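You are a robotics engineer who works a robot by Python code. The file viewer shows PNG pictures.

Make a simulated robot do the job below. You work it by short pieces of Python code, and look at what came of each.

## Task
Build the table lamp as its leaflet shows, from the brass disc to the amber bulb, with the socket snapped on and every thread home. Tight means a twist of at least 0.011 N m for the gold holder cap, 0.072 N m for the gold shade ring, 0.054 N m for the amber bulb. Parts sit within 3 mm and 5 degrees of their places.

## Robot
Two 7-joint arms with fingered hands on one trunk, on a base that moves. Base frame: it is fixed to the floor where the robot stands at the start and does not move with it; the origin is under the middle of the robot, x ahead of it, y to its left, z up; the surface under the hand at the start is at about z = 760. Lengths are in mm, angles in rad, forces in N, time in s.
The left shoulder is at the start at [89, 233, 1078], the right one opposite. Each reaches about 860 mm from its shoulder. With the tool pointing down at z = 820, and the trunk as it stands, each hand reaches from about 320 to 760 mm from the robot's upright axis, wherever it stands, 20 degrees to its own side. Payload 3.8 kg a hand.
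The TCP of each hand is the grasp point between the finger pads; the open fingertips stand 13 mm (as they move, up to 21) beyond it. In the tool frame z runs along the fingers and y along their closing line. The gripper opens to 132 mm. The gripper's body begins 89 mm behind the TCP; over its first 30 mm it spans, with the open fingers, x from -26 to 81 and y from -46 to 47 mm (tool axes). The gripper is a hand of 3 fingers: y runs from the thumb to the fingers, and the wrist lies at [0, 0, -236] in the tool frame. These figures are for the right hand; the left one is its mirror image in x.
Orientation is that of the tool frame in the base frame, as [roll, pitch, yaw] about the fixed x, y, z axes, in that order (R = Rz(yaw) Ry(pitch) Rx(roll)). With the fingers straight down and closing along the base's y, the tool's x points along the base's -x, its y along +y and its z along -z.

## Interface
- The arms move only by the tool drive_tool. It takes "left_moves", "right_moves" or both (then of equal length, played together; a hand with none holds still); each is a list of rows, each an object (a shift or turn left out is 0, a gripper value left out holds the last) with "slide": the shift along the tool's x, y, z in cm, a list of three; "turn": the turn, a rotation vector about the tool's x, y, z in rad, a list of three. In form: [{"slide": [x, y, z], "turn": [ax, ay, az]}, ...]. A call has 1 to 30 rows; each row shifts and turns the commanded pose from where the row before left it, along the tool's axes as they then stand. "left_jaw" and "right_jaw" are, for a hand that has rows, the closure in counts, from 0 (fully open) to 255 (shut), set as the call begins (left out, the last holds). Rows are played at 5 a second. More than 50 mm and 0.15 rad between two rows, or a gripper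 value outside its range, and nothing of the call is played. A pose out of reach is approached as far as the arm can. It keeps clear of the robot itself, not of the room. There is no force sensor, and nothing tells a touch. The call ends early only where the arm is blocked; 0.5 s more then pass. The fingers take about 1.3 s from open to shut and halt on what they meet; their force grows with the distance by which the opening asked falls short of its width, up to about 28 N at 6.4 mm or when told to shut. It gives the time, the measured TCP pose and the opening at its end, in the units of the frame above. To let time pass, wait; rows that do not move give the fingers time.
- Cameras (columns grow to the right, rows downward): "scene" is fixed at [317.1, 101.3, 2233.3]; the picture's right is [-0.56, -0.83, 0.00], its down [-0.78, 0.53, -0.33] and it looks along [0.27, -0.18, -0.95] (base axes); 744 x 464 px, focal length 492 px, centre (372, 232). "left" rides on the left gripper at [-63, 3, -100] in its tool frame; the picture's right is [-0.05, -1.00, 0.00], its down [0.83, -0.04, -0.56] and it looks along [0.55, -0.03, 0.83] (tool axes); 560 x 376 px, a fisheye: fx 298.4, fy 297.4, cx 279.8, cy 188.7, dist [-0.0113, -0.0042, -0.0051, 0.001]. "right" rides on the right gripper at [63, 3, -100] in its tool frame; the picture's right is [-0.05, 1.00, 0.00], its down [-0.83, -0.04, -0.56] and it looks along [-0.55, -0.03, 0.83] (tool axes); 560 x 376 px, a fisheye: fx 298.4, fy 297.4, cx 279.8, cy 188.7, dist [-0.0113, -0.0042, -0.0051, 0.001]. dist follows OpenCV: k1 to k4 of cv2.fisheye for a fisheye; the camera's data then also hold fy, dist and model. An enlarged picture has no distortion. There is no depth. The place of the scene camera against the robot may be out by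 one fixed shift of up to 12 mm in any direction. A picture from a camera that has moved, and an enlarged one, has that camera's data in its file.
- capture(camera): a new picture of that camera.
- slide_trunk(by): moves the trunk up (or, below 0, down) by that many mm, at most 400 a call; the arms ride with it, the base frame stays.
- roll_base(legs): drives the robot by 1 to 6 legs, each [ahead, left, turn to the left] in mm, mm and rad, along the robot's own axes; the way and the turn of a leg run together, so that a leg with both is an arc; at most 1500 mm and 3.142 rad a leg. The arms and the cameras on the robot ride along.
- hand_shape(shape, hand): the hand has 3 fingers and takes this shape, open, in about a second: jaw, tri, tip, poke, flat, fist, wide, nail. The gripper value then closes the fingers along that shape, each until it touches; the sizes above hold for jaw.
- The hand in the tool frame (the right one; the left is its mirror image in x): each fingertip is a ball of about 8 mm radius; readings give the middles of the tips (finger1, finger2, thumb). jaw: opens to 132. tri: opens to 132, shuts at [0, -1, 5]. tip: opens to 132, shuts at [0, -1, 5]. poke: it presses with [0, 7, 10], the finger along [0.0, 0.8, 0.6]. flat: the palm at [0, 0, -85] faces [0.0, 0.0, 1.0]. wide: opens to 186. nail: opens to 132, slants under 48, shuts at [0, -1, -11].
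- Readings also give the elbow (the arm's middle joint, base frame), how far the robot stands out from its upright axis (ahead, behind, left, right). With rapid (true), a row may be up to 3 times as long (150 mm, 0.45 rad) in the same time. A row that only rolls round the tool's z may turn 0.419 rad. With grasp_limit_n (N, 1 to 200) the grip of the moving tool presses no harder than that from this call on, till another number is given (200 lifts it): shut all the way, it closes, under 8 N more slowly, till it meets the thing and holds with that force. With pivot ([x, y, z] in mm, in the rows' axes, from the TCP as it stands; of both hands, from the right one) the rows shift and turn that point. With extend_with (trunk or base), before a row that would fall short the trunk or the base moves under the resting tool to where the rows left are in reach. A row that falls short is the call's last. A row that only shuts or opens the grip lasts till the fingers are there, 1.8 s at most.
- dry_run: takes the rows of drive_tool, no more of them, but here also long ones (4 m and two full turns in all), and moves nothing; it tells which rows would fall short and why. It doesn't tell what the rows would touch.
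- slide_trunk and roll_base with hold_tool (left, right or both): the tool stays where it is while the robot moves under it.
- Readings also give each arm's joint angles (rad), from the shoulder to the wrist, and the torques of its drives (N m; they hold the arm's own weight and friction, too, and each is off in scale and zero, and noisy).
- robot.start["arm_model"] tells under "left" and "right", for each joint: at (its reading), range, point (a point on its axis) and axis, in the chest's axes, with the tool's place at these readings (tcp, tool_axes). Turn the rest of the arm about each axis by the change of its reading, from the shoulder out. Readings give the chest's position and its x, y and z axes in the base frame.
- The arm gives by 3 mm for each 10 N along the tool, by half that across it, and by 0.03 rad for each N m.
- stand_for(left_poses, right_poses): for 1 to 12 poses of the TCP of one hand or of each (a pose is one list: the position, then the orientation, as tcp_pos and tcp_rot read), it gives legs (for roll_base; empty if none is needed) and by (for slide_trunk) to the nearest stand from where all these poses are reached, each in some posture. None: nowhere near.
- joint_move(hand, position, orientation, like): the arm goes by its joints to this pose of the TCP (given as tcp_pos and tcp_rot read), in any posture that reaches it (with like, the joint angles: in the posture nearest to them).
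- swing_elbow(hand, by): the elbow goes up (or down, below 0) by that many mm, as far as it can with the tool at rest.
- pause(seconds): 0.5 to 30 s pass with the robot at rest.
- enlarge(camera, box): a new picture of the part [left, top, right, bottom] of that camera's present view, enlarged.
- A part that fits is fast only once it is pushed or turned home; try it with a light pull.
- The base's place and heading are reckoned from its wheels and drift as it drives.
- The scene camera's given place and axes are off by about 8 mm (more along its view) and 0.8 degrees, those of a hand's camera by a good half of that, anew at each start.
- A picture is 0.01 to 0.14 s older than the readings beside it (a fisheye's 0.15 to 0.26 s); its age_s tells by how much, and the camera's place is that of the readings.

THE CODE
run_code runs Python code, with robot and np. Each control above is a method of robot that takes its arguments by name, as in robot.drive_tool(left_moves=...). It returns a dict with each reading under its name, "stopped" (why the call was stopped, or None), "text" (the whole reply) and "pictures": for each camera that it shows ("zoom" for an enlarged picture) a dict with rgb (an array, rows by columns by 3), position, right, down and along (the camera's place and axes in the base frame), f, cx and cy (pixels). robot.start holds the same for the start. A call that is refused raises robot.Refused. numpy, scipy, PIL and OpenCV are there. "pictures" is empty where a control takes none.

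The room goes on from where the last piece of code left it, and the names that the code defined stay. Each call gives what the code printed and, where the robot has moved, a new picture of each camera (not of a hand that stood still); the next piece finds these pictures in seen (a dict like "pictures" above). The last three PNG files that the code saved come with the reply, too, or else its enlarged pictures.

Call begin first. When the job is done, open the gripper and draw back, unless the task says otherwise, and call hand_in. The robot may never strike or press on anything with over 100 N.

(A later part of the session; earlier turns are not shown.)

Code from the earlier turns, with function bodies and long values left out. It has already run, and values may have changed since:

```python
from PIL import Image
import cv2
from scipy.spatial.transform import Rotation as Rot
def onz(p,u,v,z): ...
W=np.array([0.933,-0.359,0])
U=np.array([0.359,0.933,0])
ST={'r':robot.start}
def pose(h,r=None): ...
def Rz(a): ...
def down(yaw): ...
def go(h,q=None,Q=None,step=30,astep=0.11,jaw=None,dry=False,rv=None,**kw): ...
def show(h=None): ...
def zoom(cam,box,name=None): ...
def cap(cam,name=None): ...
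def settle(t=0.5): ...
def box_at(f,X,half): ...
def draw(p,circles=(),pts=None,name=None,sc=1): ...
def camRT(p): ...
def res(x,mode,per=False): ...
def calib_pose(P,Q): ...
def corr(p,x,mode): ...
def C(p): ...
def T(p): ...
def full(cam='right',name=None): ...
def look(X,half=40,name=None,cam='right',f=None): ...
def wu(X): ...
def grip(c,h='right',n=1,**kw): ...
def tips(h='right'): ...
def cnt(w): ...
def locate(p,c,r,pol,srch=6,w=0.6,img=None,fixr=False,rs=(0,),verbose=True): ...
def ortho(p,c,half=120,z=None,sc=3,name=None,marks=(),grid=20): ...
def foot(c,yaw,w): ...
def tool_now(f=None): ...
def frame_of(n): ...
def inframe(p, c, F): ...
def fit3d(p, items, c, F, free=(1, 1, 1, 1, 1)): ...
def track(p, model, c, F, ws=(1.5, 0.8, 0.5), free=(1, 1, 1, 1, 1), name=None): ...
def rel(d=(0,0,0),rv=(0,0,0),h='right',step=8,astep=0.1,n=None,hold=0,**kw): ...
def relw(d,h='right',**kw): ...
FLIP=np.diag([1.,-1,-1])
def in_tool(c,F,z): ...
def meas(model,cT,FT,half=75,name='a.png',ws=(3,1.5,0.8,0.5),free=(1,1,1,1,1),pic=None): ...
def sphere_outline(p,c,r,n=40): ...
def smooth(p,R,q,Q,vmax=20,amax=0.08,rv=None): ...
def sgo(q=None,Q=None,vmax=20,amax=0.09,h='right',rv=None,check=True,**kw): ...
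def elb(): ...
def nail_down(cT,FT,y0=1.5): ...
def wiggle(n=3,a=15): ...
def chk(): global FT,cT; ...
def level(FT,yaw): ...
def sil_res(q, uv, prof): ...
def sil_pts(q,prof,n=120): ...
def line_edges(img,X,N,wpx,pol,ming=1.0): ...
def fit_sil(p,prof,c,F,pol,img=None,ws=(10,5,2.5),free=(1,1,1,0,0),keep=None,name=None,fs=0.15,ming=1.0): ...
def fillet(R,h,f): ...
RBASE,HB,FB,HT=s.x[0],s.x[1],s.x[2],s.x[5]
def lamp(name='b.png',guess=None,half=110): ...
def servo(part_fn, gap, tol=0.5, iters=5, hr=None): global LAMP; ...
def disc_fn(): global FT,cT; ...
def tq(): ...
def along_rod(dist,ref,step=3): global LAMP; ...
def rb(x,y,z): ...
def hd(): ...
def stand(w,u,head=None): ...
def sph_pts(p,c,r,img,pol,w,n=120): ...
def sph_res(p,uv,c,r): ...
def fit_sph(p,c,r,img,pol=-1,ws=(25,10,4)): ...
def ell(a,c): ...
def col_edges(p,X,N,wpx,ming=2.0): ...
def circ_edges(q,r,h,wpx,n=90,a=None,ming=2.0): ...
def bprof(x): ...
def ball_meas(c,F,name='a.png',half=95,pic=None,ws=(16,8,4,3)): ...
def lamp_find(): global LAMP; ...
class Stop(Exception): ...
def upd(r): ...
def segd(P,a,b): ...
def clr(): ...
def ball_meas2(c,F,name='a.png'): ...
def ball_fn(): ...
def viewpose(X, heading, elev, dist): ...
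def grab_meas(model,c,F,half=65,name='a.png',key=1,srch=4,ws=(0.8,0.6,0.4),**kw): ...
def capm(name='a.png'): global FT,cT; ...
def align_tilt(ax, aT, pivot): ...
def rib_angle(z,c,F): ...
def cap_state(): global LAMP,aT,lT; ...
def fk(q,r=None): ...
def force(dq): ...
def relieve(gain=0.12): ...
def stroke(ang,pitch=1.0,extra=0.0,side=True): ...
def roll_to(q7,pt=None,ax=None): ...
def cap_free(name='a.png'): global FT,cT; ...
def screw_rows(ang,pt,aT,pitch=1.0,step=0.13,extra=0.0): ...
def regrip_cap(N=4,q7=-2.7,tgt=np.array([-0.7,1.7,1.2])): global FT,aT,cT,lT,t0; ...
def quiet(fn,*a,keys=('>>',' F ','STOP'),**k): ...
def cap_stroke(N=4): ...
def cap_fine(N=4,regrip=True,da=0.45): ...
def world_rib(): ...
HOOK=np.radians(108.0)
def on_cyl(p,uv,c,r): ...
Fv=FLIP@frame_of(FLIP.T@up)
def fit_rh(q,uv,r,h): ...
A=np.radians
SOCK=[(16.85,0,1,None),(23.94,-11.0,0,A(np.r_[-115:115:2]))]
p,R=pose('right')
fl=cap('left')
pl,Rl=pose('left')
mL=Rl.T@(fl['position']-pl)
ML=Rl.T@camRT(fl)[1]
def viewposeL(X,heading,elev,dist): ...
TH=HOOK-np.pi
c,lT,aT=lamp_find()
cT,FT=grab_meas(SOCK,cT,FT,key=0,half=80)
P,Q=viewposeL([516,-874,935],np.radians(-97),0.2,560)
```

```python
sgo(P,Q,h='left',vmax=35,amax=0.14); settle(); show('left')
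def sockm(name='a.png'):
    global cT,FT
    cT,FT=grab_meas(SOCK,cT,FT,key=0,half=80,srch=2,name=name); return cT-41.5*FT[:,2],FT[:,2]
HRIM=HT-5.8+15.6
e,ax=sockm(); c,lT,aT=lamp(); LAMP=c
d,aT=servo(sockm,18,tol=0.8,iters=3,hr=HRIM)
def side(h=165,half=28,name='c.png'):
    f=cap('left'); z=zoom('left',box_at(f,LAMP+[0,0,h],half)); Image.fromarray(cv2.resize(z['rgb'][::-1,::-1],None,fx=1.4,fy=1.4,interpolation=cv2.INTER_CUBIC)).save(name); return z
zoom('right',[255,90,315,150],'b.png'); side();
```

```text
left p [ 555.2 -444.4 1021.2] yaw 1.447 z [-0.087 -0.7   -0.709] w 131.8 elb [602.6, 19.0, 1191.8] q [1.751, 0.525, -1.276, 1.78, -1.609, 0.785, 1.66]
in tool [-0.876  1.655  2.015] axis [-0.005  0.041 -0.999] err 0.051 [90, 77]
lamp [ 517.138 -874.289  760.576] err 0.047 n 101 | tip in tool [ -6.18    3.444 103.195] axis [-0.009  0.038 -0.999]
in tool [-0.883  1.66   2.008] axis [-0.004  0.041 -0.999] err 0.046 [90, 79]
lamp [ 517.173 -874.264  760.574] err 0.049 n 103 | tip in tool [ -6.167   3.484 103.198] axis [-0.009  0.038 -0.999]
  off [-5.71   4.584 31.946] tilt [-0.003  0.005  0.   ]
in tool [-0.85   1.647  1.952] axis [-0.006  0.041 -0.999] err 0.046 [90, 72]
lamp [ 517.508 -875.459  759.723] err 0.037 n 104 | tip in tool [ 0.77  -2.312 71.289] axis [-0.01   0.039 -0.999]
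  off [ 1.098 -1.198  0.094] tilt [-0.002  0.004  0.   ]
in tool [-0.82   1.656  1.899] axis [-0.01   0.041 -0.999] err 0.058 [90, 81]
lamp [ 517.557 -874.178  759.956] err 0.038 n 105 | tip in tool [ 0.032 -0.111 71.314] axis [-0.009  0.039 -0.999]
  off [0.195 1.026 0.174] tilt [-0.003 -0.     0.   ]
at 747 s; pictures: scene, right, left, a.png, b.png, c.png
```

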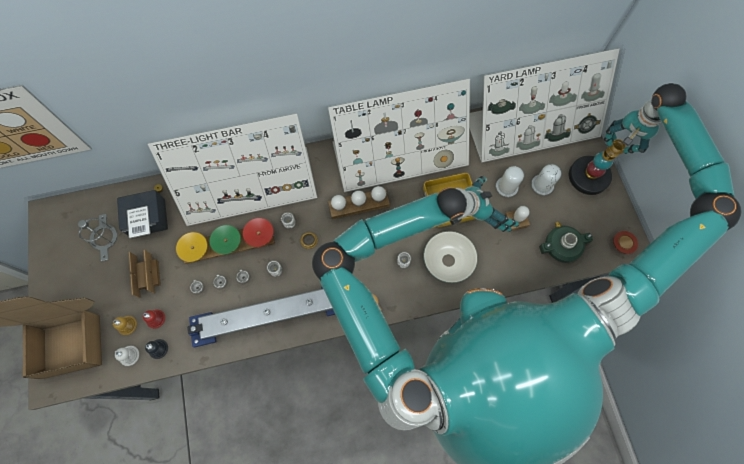

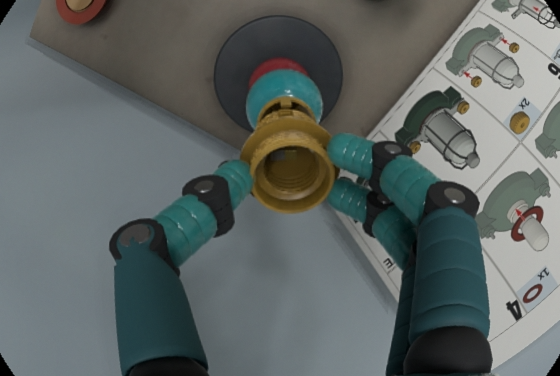

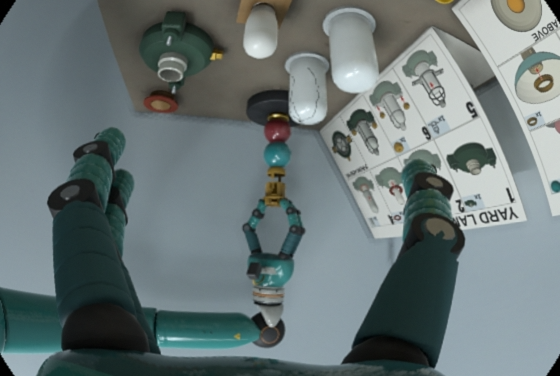

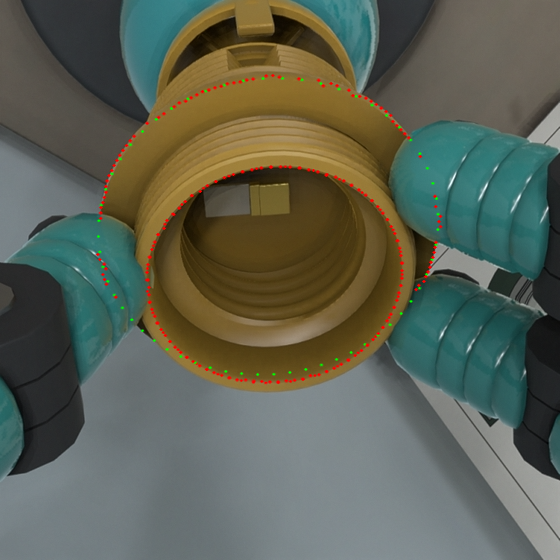

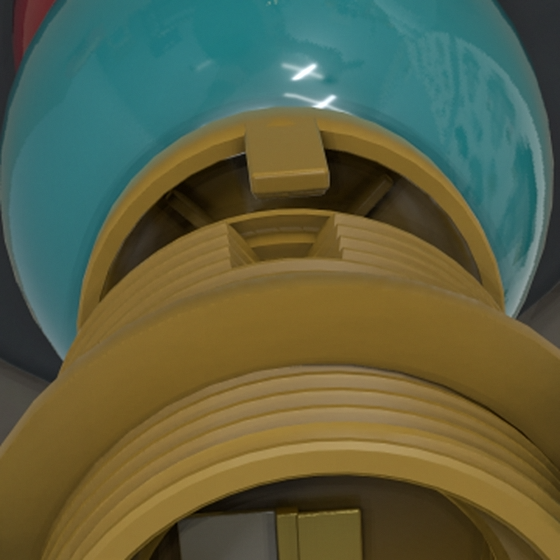

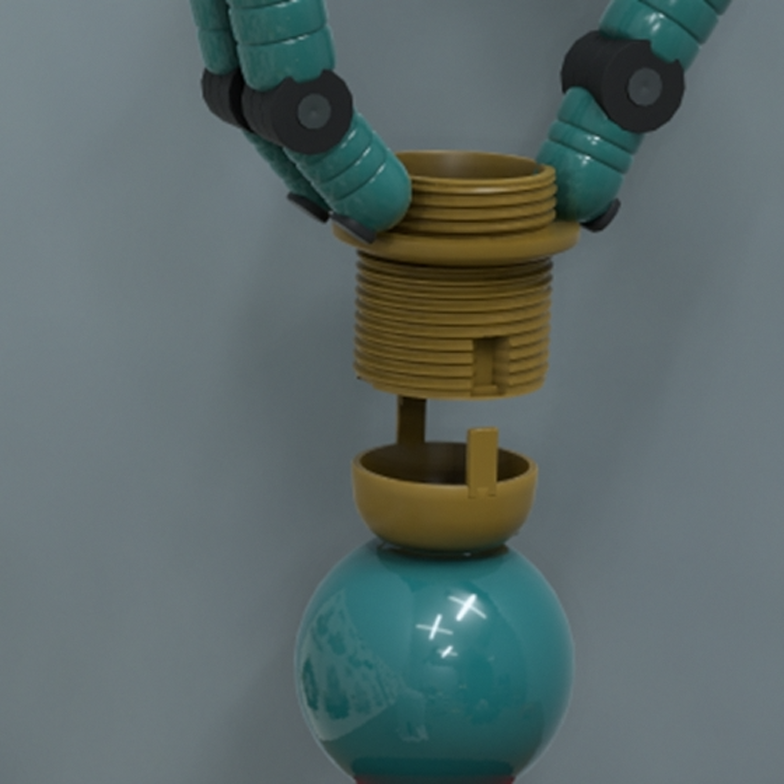

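```python
zb=T(zoom('right',[255,90,315,150]))
Fl=FLIP@frame_of(FLIP.T@aT)
def ang_in(q,uv,h,F):
    X=onz(q,*uv,h); d=F@X; return round(np.hypot(*X[:2]),2),round(np.degrees(np.arctan2(d[1],d[0])),2)
c,lT,aT=lamp(); ql=inframe(zb,lT,Fl); qs=inframe(zb,cT,FT)
print('hook top',[ang_in(ql,uv,HRIM+12.5,Fl) for uv in [(251,172),(329,169)]])
print('hook root',[ang_in(ql,uv,HRIM,Fl) for uv in [(245,130),(318,127)]])
print('slot foot',[ang_in(qs,uv,-39.8,FT) for uv in [(229,222),(335,214)]])
print('slot top',[ang_in(qs,uv,-29.2,FT) for uv in [(232,267),(343,260)]])
im=draw(ql,[([0,0,HRIM],18.1),([0,0,HRIM],16.71)],sc=1.5); 
zz=dict(qs); zz['rgb']=cv2.resize(im,(560,560),interpolation=cv2.INTER_AREA); draw(zz,[([0,0,-41.5],19),([0,0,-11],23.94),([0,0,-29.2],19.3)],sc=1.6,name='a.png');
```

```text
lamp [ 517.565 -874.177  759.971] err 0.037 n 104 | tip in tool [ 0.03  -0.103 71.3  ] axis [-0.009  0.039 -0.999]
hook top [(np.float64(19.19), np.float64(11.25)), (np.float64(19.05), np.float64(28.39))]
hook root [(np.float64(18.54), np.float64(10.06)), (np.float64(18.42), np.float64(27.89))]
slot foot [(np.float64(18.41), np.float64(-16.59)), (np.float64(18.5), np.float64(6.92))]
slot top [(np.float64(19.01), np.float64(-15.37)), (np.float64(18.91), np.float64(7.29))]
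at 747 s; pictures: b.png, a.png
```

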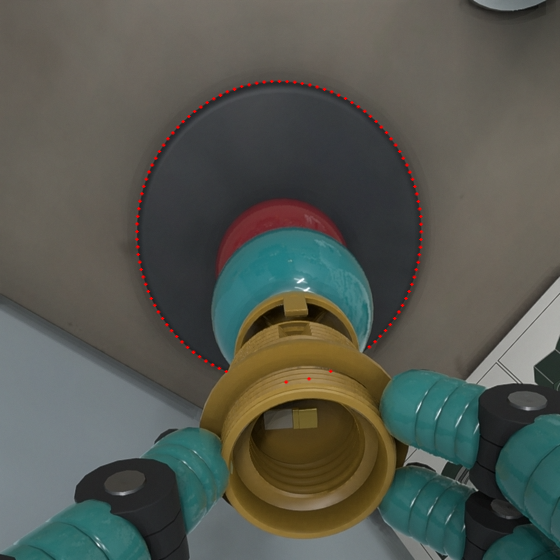

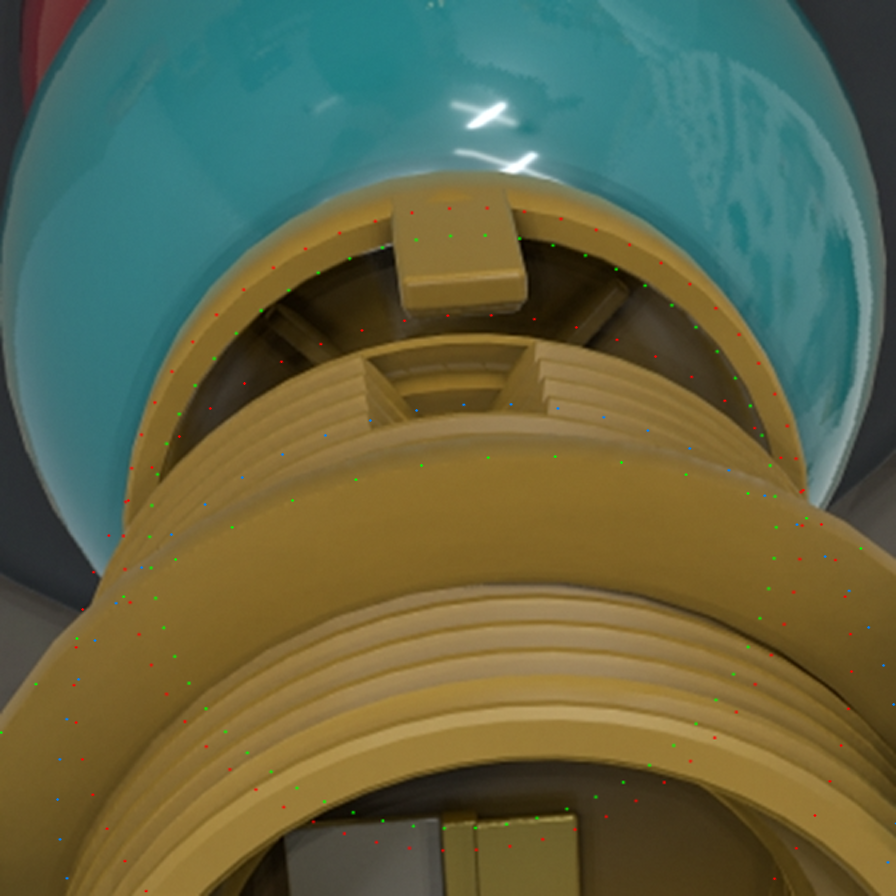

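```python
def ang_in(q,uv,h,F):
    X=onz(q,*uv,h); d=F@np.array([X[0],X[1],0]); return np.round([np.hypot(*X[:2]),np.degrees(np.arctan2(d[1],d[0]))],2)
print('hook top',[ang_in(ql,uv,HRIM+12.5,Fl) for uv in [(251,172),(329,169)]])
print('hook root',[ang_in(ql,uv,HRIM,Fl) for uv in [(245,130),(318,127)]])
print('slot foot',[ang_in(qs,uv,-39.8,FT) for uv in [(229,222),(335,214)]])
print('slot top',[ang_in(qs,uv,-29.2,FT) for uv in [(232,267),(343,260)]])
print('tab',[onz(qs,*uv,-28) for uv in [(180,514),(360,509)]], FT[:,0])
```

```text
hook top [array([19.19, -8.69]), array([19.05,  8.99])]
hook root [array([18.54, -8.95]), array([18.42,  9.34])]
slot foot [array([ 18.41, -12.02]), array([18.5 , 12.12])]
slot top [array([ 19.01, -12.09]), array([18.91, 11.03])]
tab [array([  0.706,   8.806, -28.   ]), array([  0.15 ,  -4.297, -28.   ])] [ 1.    0.   -0.01]
at 747 s; pictures: none, as the robot has not moved
```

```python
d,aT=servo(sockm,14.5,tol=0.45,iters=6,hr=HRIM)
t0=tq()
def sock_state():
    global LAMP,lT,aT
    e,ax=sockm(); c,lT,aT=lamp(); LAMP=c; d=e-lT; h=d@aT
    print('  >> foot %.2f over cap rim; lat'%(h-HRIM),d-aT*h,'tilt',np.cross(ax,aT)[:2],'in hand',cT,'F',force(tq()-t0)[0])
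    return h-HRIM,d-aT*h
for k in range(3):
    rel(-aT*3,n=2); settle(); h,lat=quiet(sock_state)
    if force(tq()-t0)[0][2]<-5: break
zoom('right',[255,90,315,150],'b.png'); side();
```

```text
in tool [-0.807  1.651  1.876] axis [-0.01   0.041 -0.999] err 0.059 [90, 79]
lamp [ 517.565 -874.177  759.974] err 0.036 n 105 | tip in tool [ 0.031 -0.102 71.297] axis [-0.009  0.039 -0.999]
  off [0.21  0.909 3.677] tilt [-0.003 -0.     0.   ]
in tool [-0.75   1.649  1.789] axis [-0.013  0.041 -0.999] err 0.059 [90, 77]
lamp [ 518.217 -874.423  760.851] err 0.040 n 104 | tip in tool [-0.178 -1.295 67.234] axis [-0.009  0.039 -0.999]
  off [-0.166 -0.305 -0.298] tilt [-0.002 -0.004 -0.   ]
  >> foot 12.44 over cap rim; lat [0.966 1.119 0.033] tilt [-0.006 -0.011] in hand [-0.913  1.723  1.745] F [-0.288  0.657 -2.746]
  >> foot 12.46 over cap rim; lat [0.674 1.05  0.036] tilt [-0.012 -0.01 ] in hand [-0.927  1.854  1.44 ] F [-0.193  0.286 -8.167]
at 751 s; pictures: scene, right, a.png, b.png, c.png
```

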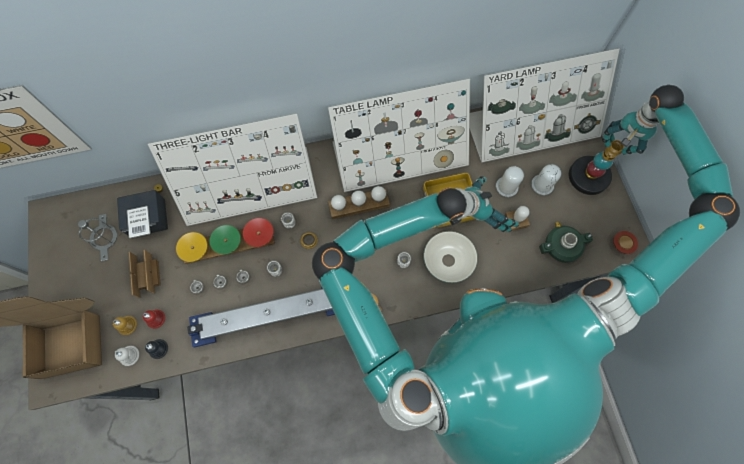

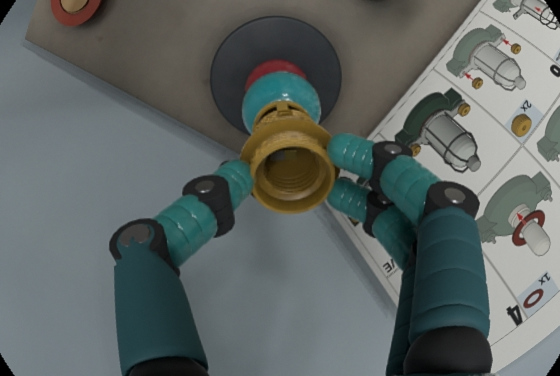

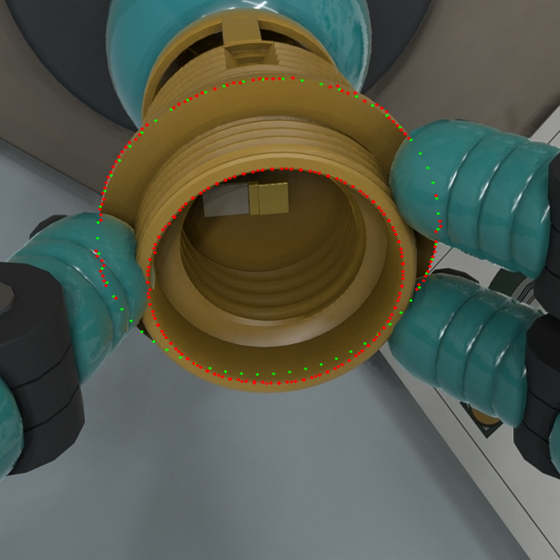

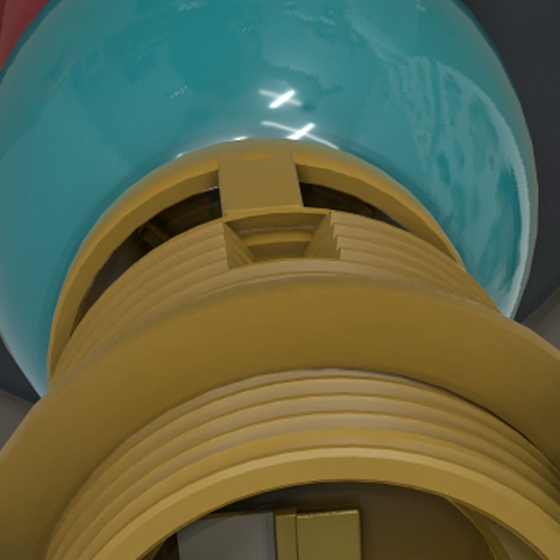

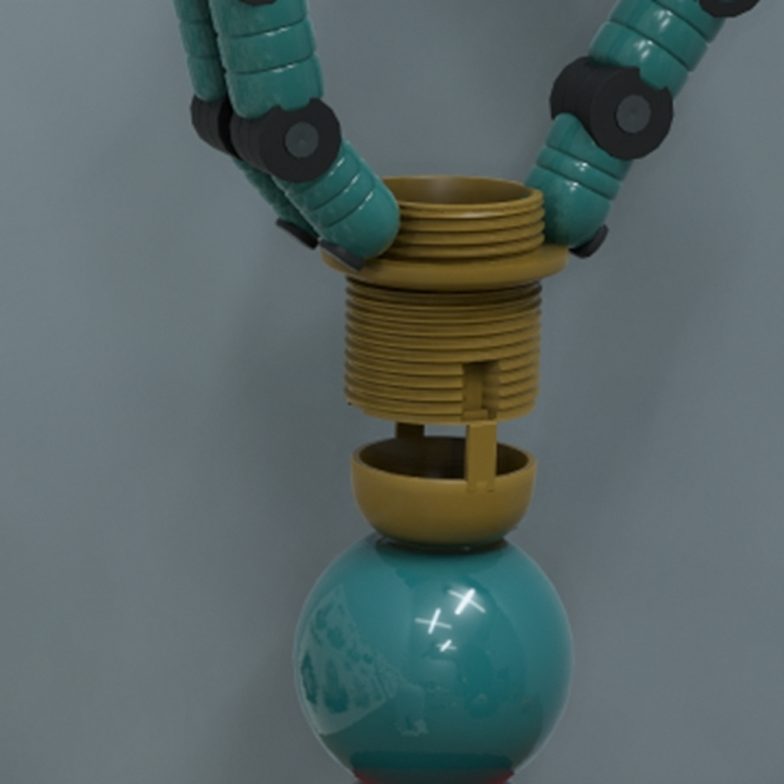

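```python
rel(aT*4,n=2); settle(); h,lat=quiet(sock_state)
for k in range(7):
    if np.abs(lat[:2]-[0.15,0]).max()<0.3: break
    rel(-(lat-[0.15,0,0])*0.9+aT*(12.9-h)*0.5,n=1,hold=1); settle(); h,lat=quiet(sock_state)
zoom('right',[255,90,315,150],'b.png'); side();
```

```text
>> foot 12.54 over cap rim; lat [0.336 0.531 0.018] tilt [-0.007 -0.009] in hand [-0.918  1.749  1.791] F [ 0.309 -0.08  -0.9  ]
  >> foot 12.50 over cap rim; lat [0.122 0.724 0.027] tilt [-0.007 -0.005] in hand [-0.935  1.78   1.819] F [ 0.296 -0.038 -0.7  ]
  >> foot 12.51 over cap rim; lat [0.235 0.657 0.023] tilt [-0.007 -0.007] in hand [-0.929  1.762  1.794] F [ 0.12  -0.104 -0.73 ]
  >> foot 12.52 over cap rim; lat [ 0.043 -1.199 -0.047] tilt [-0.007 -0.008] in hand [-0.906  1.761  1.762] F [ 0.155  0.032 -0.944]
  >> foot 12.31 over cap rim; lat [-0.009  1.154  0.044] tilt [-0.    -0.011] in hand [-0.929  2.122  2.045] F [ 0.146 -0.164 -1.08 ]
  >> foot 12.49 over cap rim; lat [ 0.098 -0.381 -0.015] tilt [-0.001 -0.011] in hand [-0.884  2.153  1.914] F [ 0.111 -0.014 -0.645]
  >> foot 12.45 over cap rim; lat [ 0.11  -0.339 -0.014] tilt [-0.001 -0.012] in hand [-0.89   2.136  1.922] F [ 0.038  0.014 -0.903]
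  >> foot 13.67 over cap rim; lat [-0.489  0.376  0.019] tilt [ 0.001 -0.01 ] in hand [-0.908  2.135  1.96 ] F [ 0.106  0.089 -0.793]
at 760 s; pictures: scene, a.png, b.png, c.png
```

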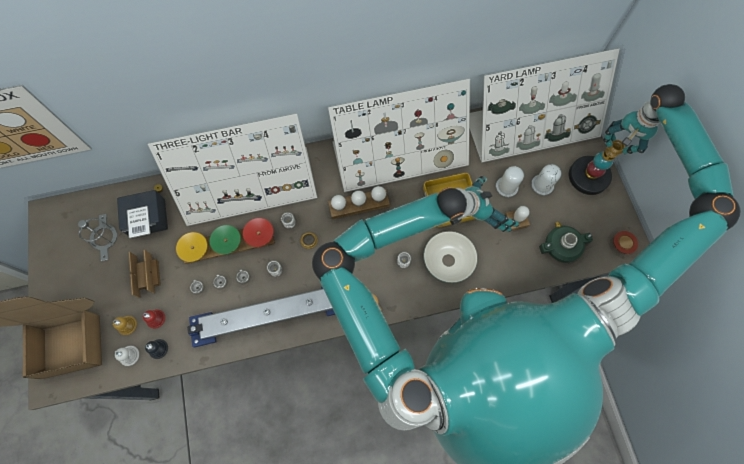

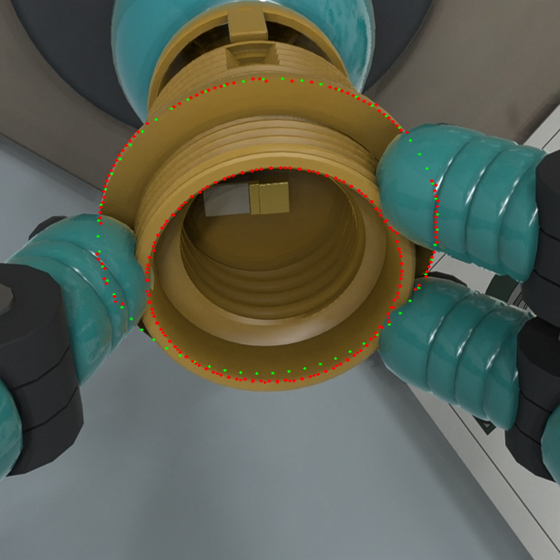

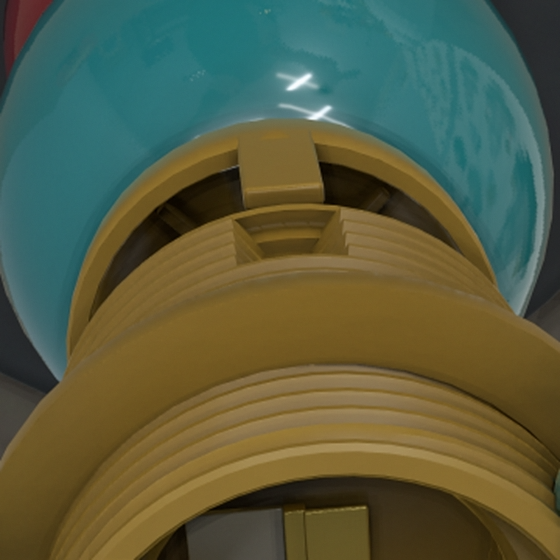

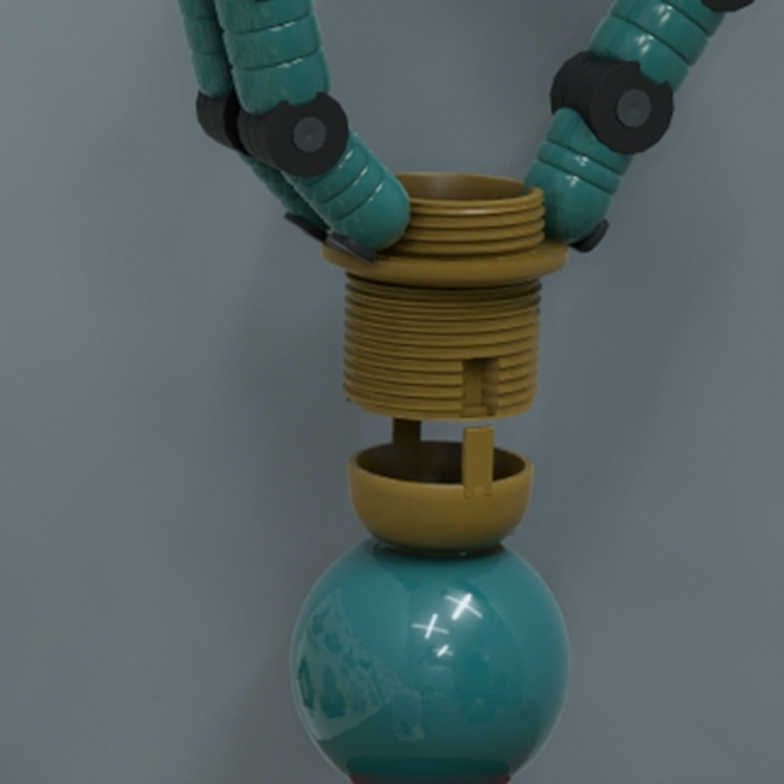

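```python
print(ST['r']['right_grip_width'],tips().tolist())
rel(-aT*2.2+[0.3,-0.2,0],n=2); settle(); h,lat=quiet(sock_state)
for k in range(4):
    if np.linalg.norm(lat)>0.75 or force(tq()-t0)[0][2]<-17 or h<11: break
    rel(-aT*2.2,n=2); settle(); h,lat=quiet(sock_state)
print(ST['r']['right_grip_width'],tips().tolist())
zoom('right',[255,90,315,150],'b.png'); side();
```

```text
29.5 [[11.4, 22.6, 5.6], [-12.0, 23.3, 4.8], [-0.1, -24.0, 4.0]]
  >> foot 12.41 over cap rim; lat [-0.54   0.228  0.013] tilt [-0.005 -0.011] in hand [-0.93   2.264  1.711] F [ 0.113 -0.026 -3.934]
  >> foot 12.43 over cap rim; lat [0.135 0.048 0.   ] tilt [-0.01  -0.009] in hand [-0.948  2.3    1.451] F [-1.149  0.942 -6.342]
  >> foot 12.42 over cap rim; lat [-0.018  0.138  0.006] tilt [-0.014 -0.009] in hand [-0.949  2.2    1.247] F [-0.446  0.415 -9.523]
  >> foot 12.38 over cap rim; lat [ 0.021 -0.017 -0.001] tilt [-0.016 -0.009] in hand [-0.965  2.129  1.053] F [ -0.202   0.461 -12.769]
  >> foot 12.23 over cap rim; lat [0.07  0.103 0.004] tilt [-0.015 -0.007] in hand [-1.043  2.444  1.143] F [ -0.632  -0.539 -14.404]
31.7 [[12.3, 22.5, 2.7], [-12.0, 23.3, 4.8], [-0.1, -24.0, 4.0]]
at 765 s; pictures: scene, a.png, b.png, c.png
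```

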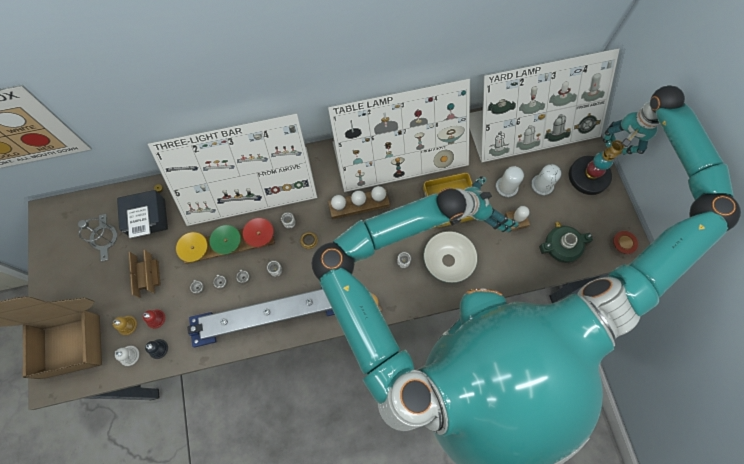

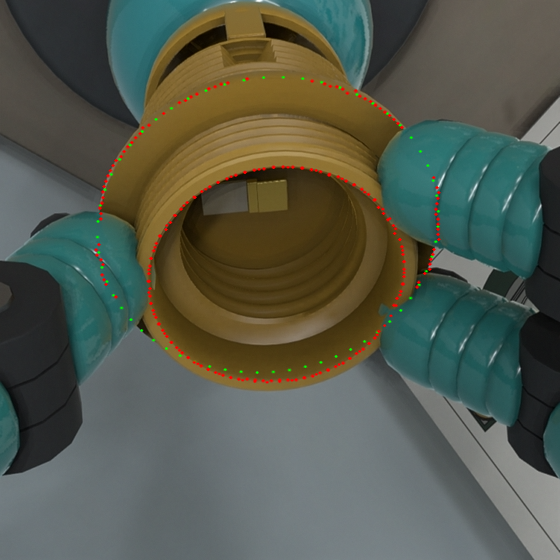

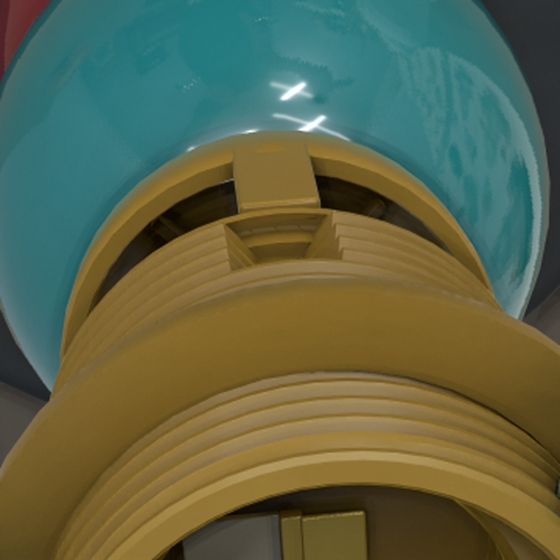

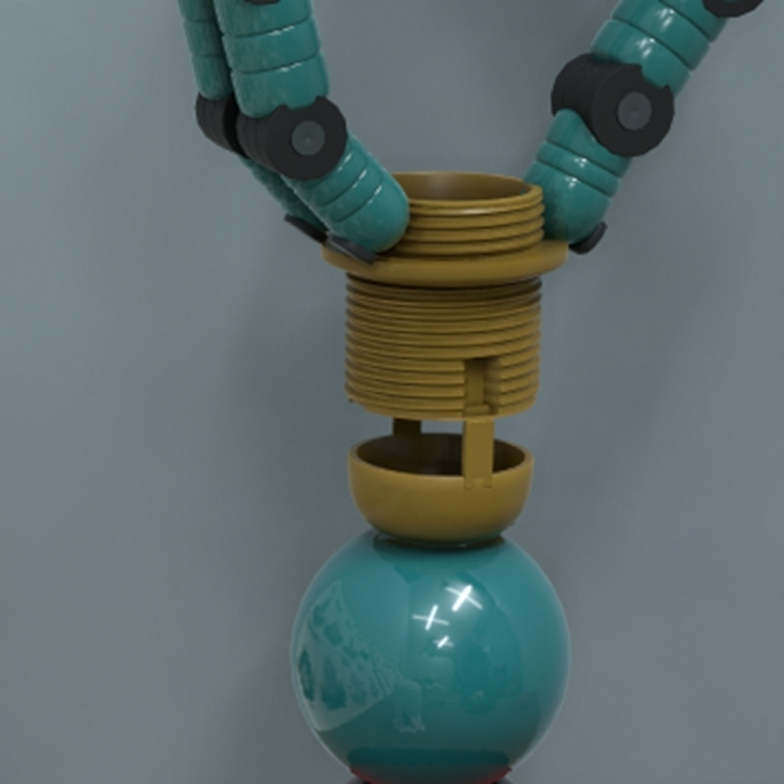

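```python
rel(aT*8,n=4); settle(); quiet(sock_state); print(ST['r']['right_grip_width'],tips().tolist())
rel(aT*40,step=8); p,R=pose('right')
Qv=Rot.from_rotvec(W*0.38).as_matrix()@R; print(Qv[:,2]@U)
print(wu(np.array([520,-790,1080])-236*Qv[:,2]))
sgo([520,-790,1080],Qv,vmax=15,amax=0.06); settle(); elb(); sockm()
p,R=pose('right'); f=cap('left'); z=zoom('left',box_at(f,p+R@(cT-35*FT[:,2]),28)); Image.fromarray(cv2.resize(z['rgb'][::-1,::-1],None,fx=1.6,fy=1.6,interpolation=cv2.INTER_CUBIC)).save('c.png')
```

```text
>> foot 12.37 over cap rim; lat [ 0.497 -0.203 -0.013] tilt [-0.012 -0.01 ] in hand [-0.962  2.425  1.395] F [-0.421  0.442 -2.657]
31.7 [[11.8, 22.1, 4.7], [-12.0, 23.3, 4.8], [-0.1, -24.0, 4.0]]
0.3861040104680515
[ 759.693 -641.511]
elbow wu [ 464.339 -616.329] q [0.74, 1.847, -0.475, 1.257, -0.93, 1.642, 2.52]
in tool [-1.205  2.396  2.019] axis [-0.028  0.045 -0.999] err 0.078 [88, 99]
at 772 s; pictures: scene, right, b.png, a.png, c.png
```

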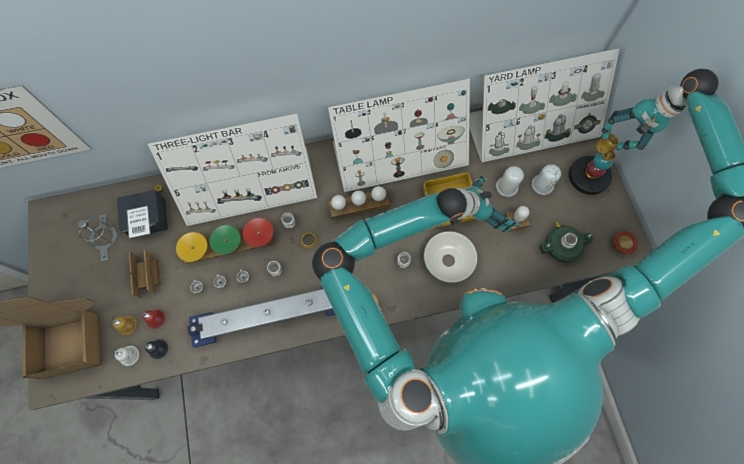

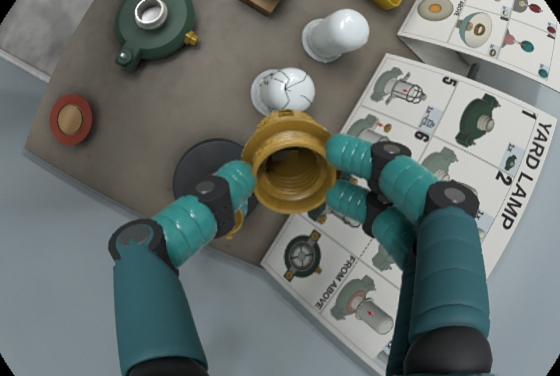

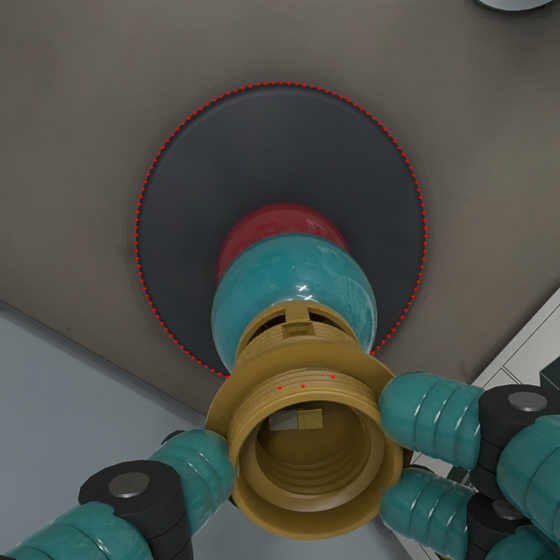

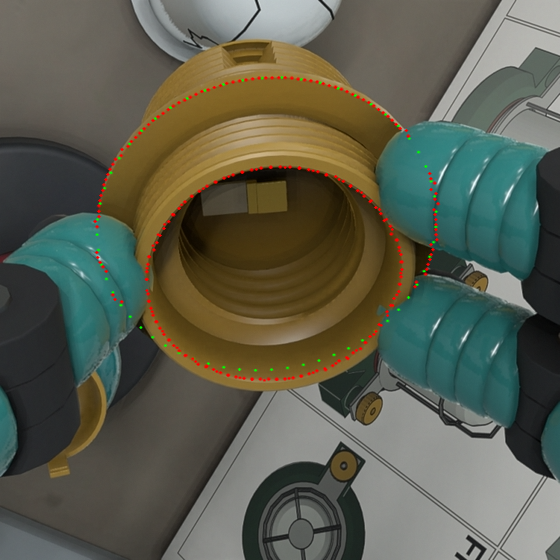

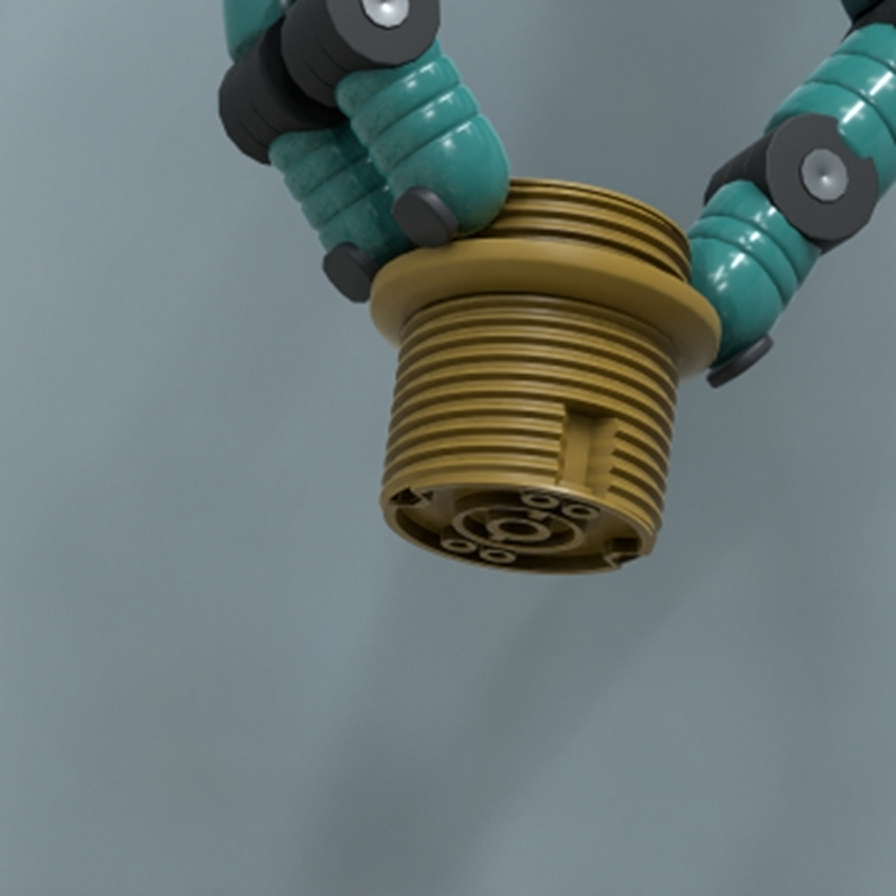

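```python
FT=FLIP@frame_of(FLIP.T@np.array([-0.015,0.045,-1])); TH=HOOK-np.pi/2
sgo([517,-860,1030],level(FT,TH),vmax=15,amax=0.08); settle(); elb()
sockm(); c,lT,aT=lamp(); LAMP=c
d,aT=servo(sockm,45,tol=1.5,iters=2,hr=HRIM); c,lT,aT=lamp()
zb=T(zoom('right',[245,65,325,145],'b.png')); side();
```

```text
elbow wu [ 502.586 -609.11 ] q [0.888, 1.665, -0.506, 1.169, -1.452, 1.765, 0.941]
in tool [-1.037  2.401  1.554] axis [-0.014  0.048 -0.999] err 0.044 [85, 86]
lamp [ 518.447 -874.061  759.98 ] err 0.048 n 106 | tip in tool [  4.745 -20.655 127.652] axis [-0.014  0.052 -0.999]
in tool [-1.041  2.405  1.564] axis [-0.014  0.049 -0.999] err 0.047 [86, 87]
lamp [ 518.443 -874.037  759.982] err 0.046 n 105 | tip in tool [  4.742 -20.631 127.651] axis [-0.014  0.052 -0.999]
  off [  4.437 -18.173  29.919] tilt [ 0.003 -0.    -0.   ]
in tool [-0.973  2.551  1.678] axis [-0.002  0.056 -0.998] err 0.044 [85, 89]
lamp [ 518.098 -872.822  760.388] err 0.076 n 100 | tip in tool [-1.112 -2.537 96.251] axis [-0.015  0.052 -0.999]
  off [-1.051  0.11  -1.58 ] tilt [-0.003  0.012  0.001]
lamp [ 518.108 -872.778  760.452] err 0.065 n 100 | tip in tool [-1.136 -2.494 96.189] axis [-0.015  0.052 -0.999]
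at 781 s; pictures: scene, right, a.png, b.png, c.png
```

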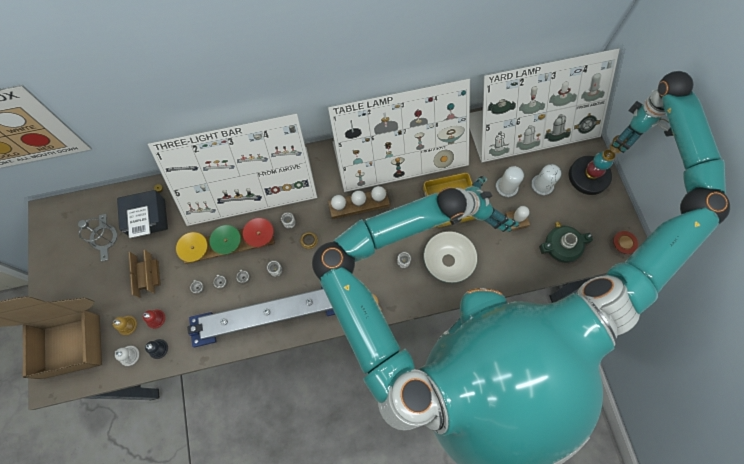

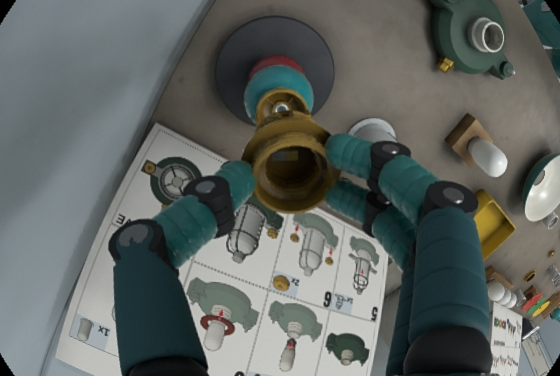

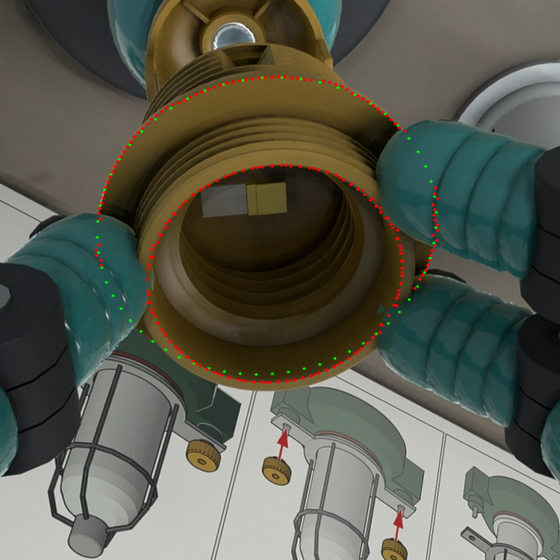

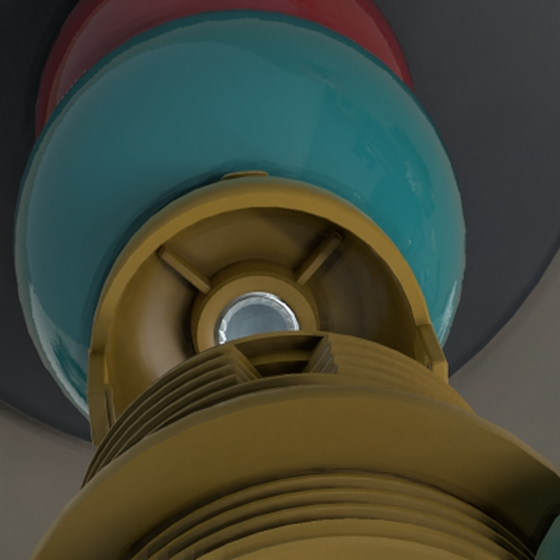

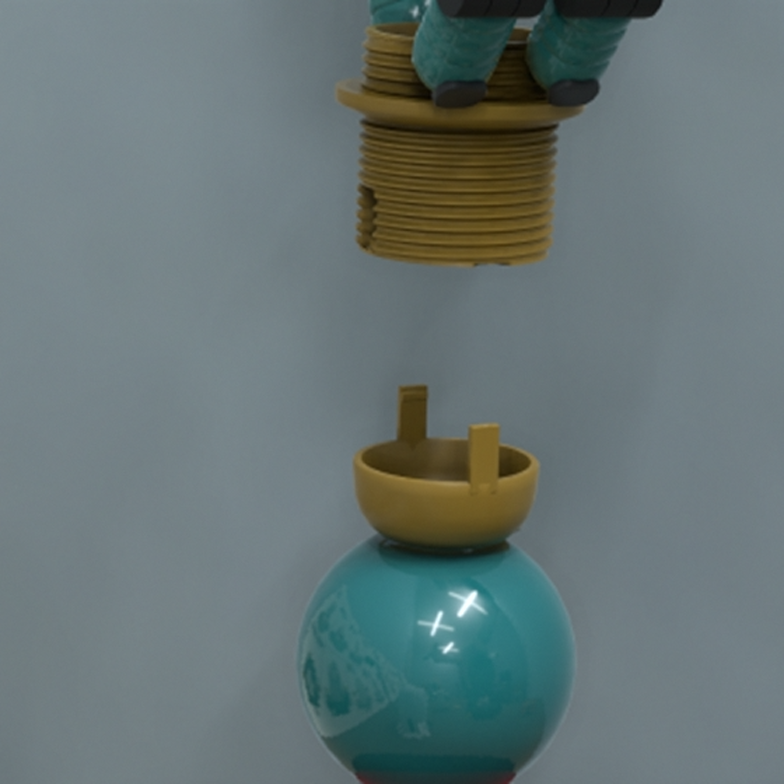

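```python
Fl=FLIP@frame_of(FLIP.T@aT); ql=inframe(zb,lT,Fl); qs=inframe(zb,cT,FT)
print('ribs',[ang_in(ql,uv,HRIM-10.4,Fl) for uv in [(163,253),(205,288),(337,236),(301,278)]])
print('notch',[ang_in(qs,uv,-39.8,FT) for uv in [(233,346),(326,337)]],[ang_in(qs,uv,-29.2,FT) for uv in [(238,383),(335,375)]])
d,aT=servo(sockm,15,tol=0.5,iters=6,hr=HRIM)
zb=T(zoom('right',[245,75,325,155],'b.png')); side();
```

```text
ribs [array([ 13.72, -44.97]), array([  7.77, -44.17]), array([13.76, 41.85]), array([ 7.85, 40.78])]
notch [array([ 18.3, -13.2]), array([18.34, 10.65])] [array([ 19.1 , -12.98]), array([18.96,  9.48])]
in tool [-0.973  2.542  1.708] axis [-0.001  0.054 -0.999] err 0.042 [86, 84]
lamp [ 518.109 -872.774  760.446] err 0.059 n 101 | tip in tool [-1.138 -2.492 96.195] axis [-0.015  0.052 -0.999]
  off [-0.562 -1.475 28.285] tilt [-0.002  0.014  0.001]
in tool [-0.984  2.558  1.757] axis [ 0.003  0.058 -0.998] err 0.041 [86, 89]
lamp [ 518.053 -872.414  760.559] err 0.053 n 104 | tip in tool [ 1.069 -1.954 68.022] axis [-0.015  0.053 -0.999]
  off [ 1.802 -0.8    0.072] tilt [-0.005  0.017  0.001]
in tool [-0.981  2.556  1.749] axis [ 0.002  0.058 -0.998] err 0.040 [84, 89]
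lamp [ 518.342 -873.624  760.27 ] err 0.055 n 102 | tip in tool [-0.536 -0.539 68.196] axis [-0.014  0.052 -0.999]
  off [0.176 0.597 0.253] tilt [-0.005  0.016  0.001]
in tool [-0.981  2.525  1.729] axis [ 0.001  0.056 -0.998] err 0.045 [85, 89]
lamp [ 518.387 -873.533  760.269] err 0.061 n 103 | tip in tool [-0.525 -0.557 68.248] axis [-0.014  0.052 -0.999]
  off [0.152 0.535 0.32 ] tilt [-0.004  0.016  0.001]
in tool [-0.986  2.53   1.747] axis [ 0.002  0.057 -0.998] err 0.043 [87, 88]
lamp [ 517.979 -872.713  760.718] err 0.066 n 103 | tip in tool [-0.996 -1.416 67.911] axis [-0.014  0.052 -0.999]
  off [-0.272 -0.277 -0.032] tilt [-0.005  0.017  0.001]
at 786 s; pictures: scene, right, a.png, b.png, c.png
```

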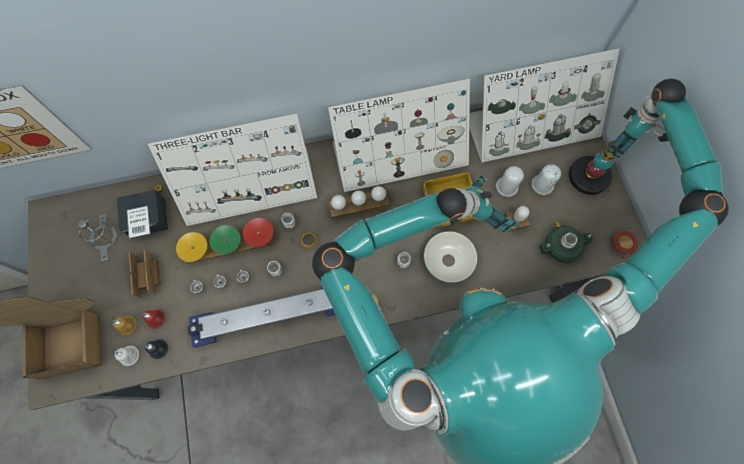

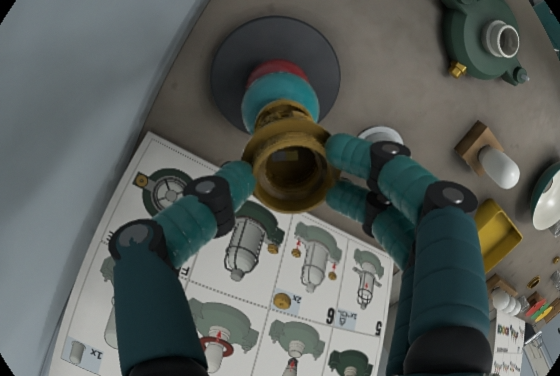

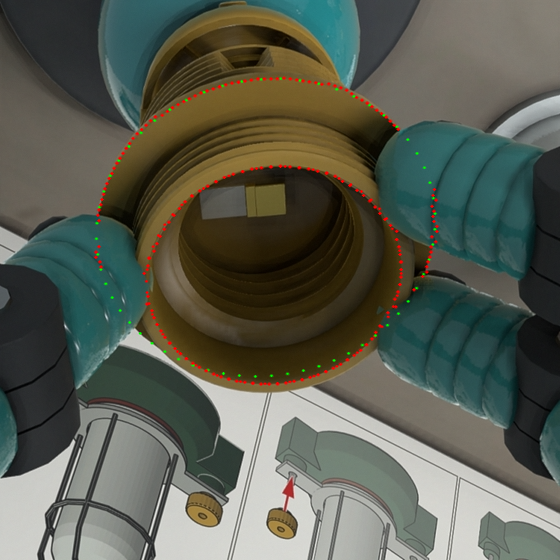

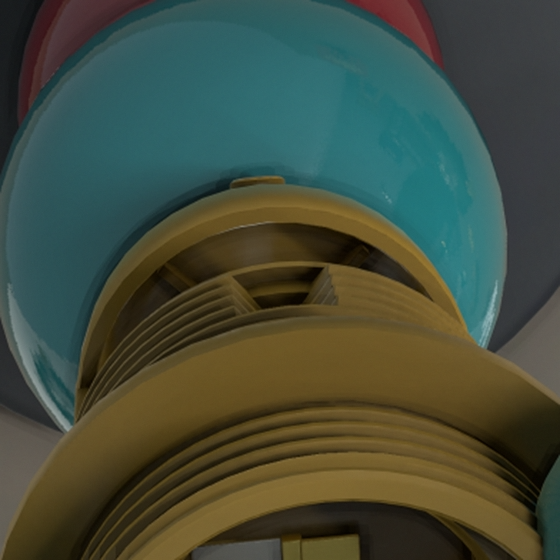

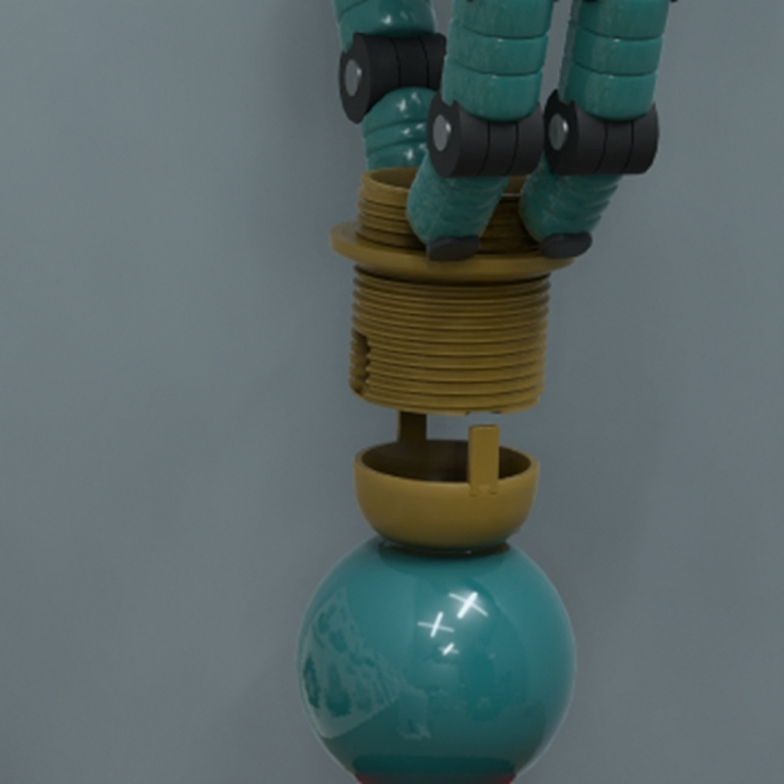

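```python
t0=tq()
for k in range(7):
    rel(-aT*2.5,n=2); settle(); h,lat=quiet(sock_state)
    if force(tq()-t0)[0][2]<-6 or h<0.5: break
zoom('right',[245,75,325,155],'b.png'); side();
```

```text
>> foot 13.22 over cap rim; lat [0.039 1.115 0.057] tilt [-0.006  0.015] in hand [-0.978  2.54   1.725] F [ 0.095  0.005 -0.136]
  >> foot 12.70 over cap rim; lat [0.343 0.931 0.044] tilt [-0.006  0.022] in hand [-0.973  2.549  1.651] F [-0.354 -0.782 -4.372]
  >> foot 12.70 over cap rim; lat [-0.065  1.12   0.059] tilt [-0.007  0.011] in hand [-1.052  2.439  1.535] F [ 0.176 -0.101 -7.669]
at 789 s; pictures: scene, a.png, b.png, c.png
```

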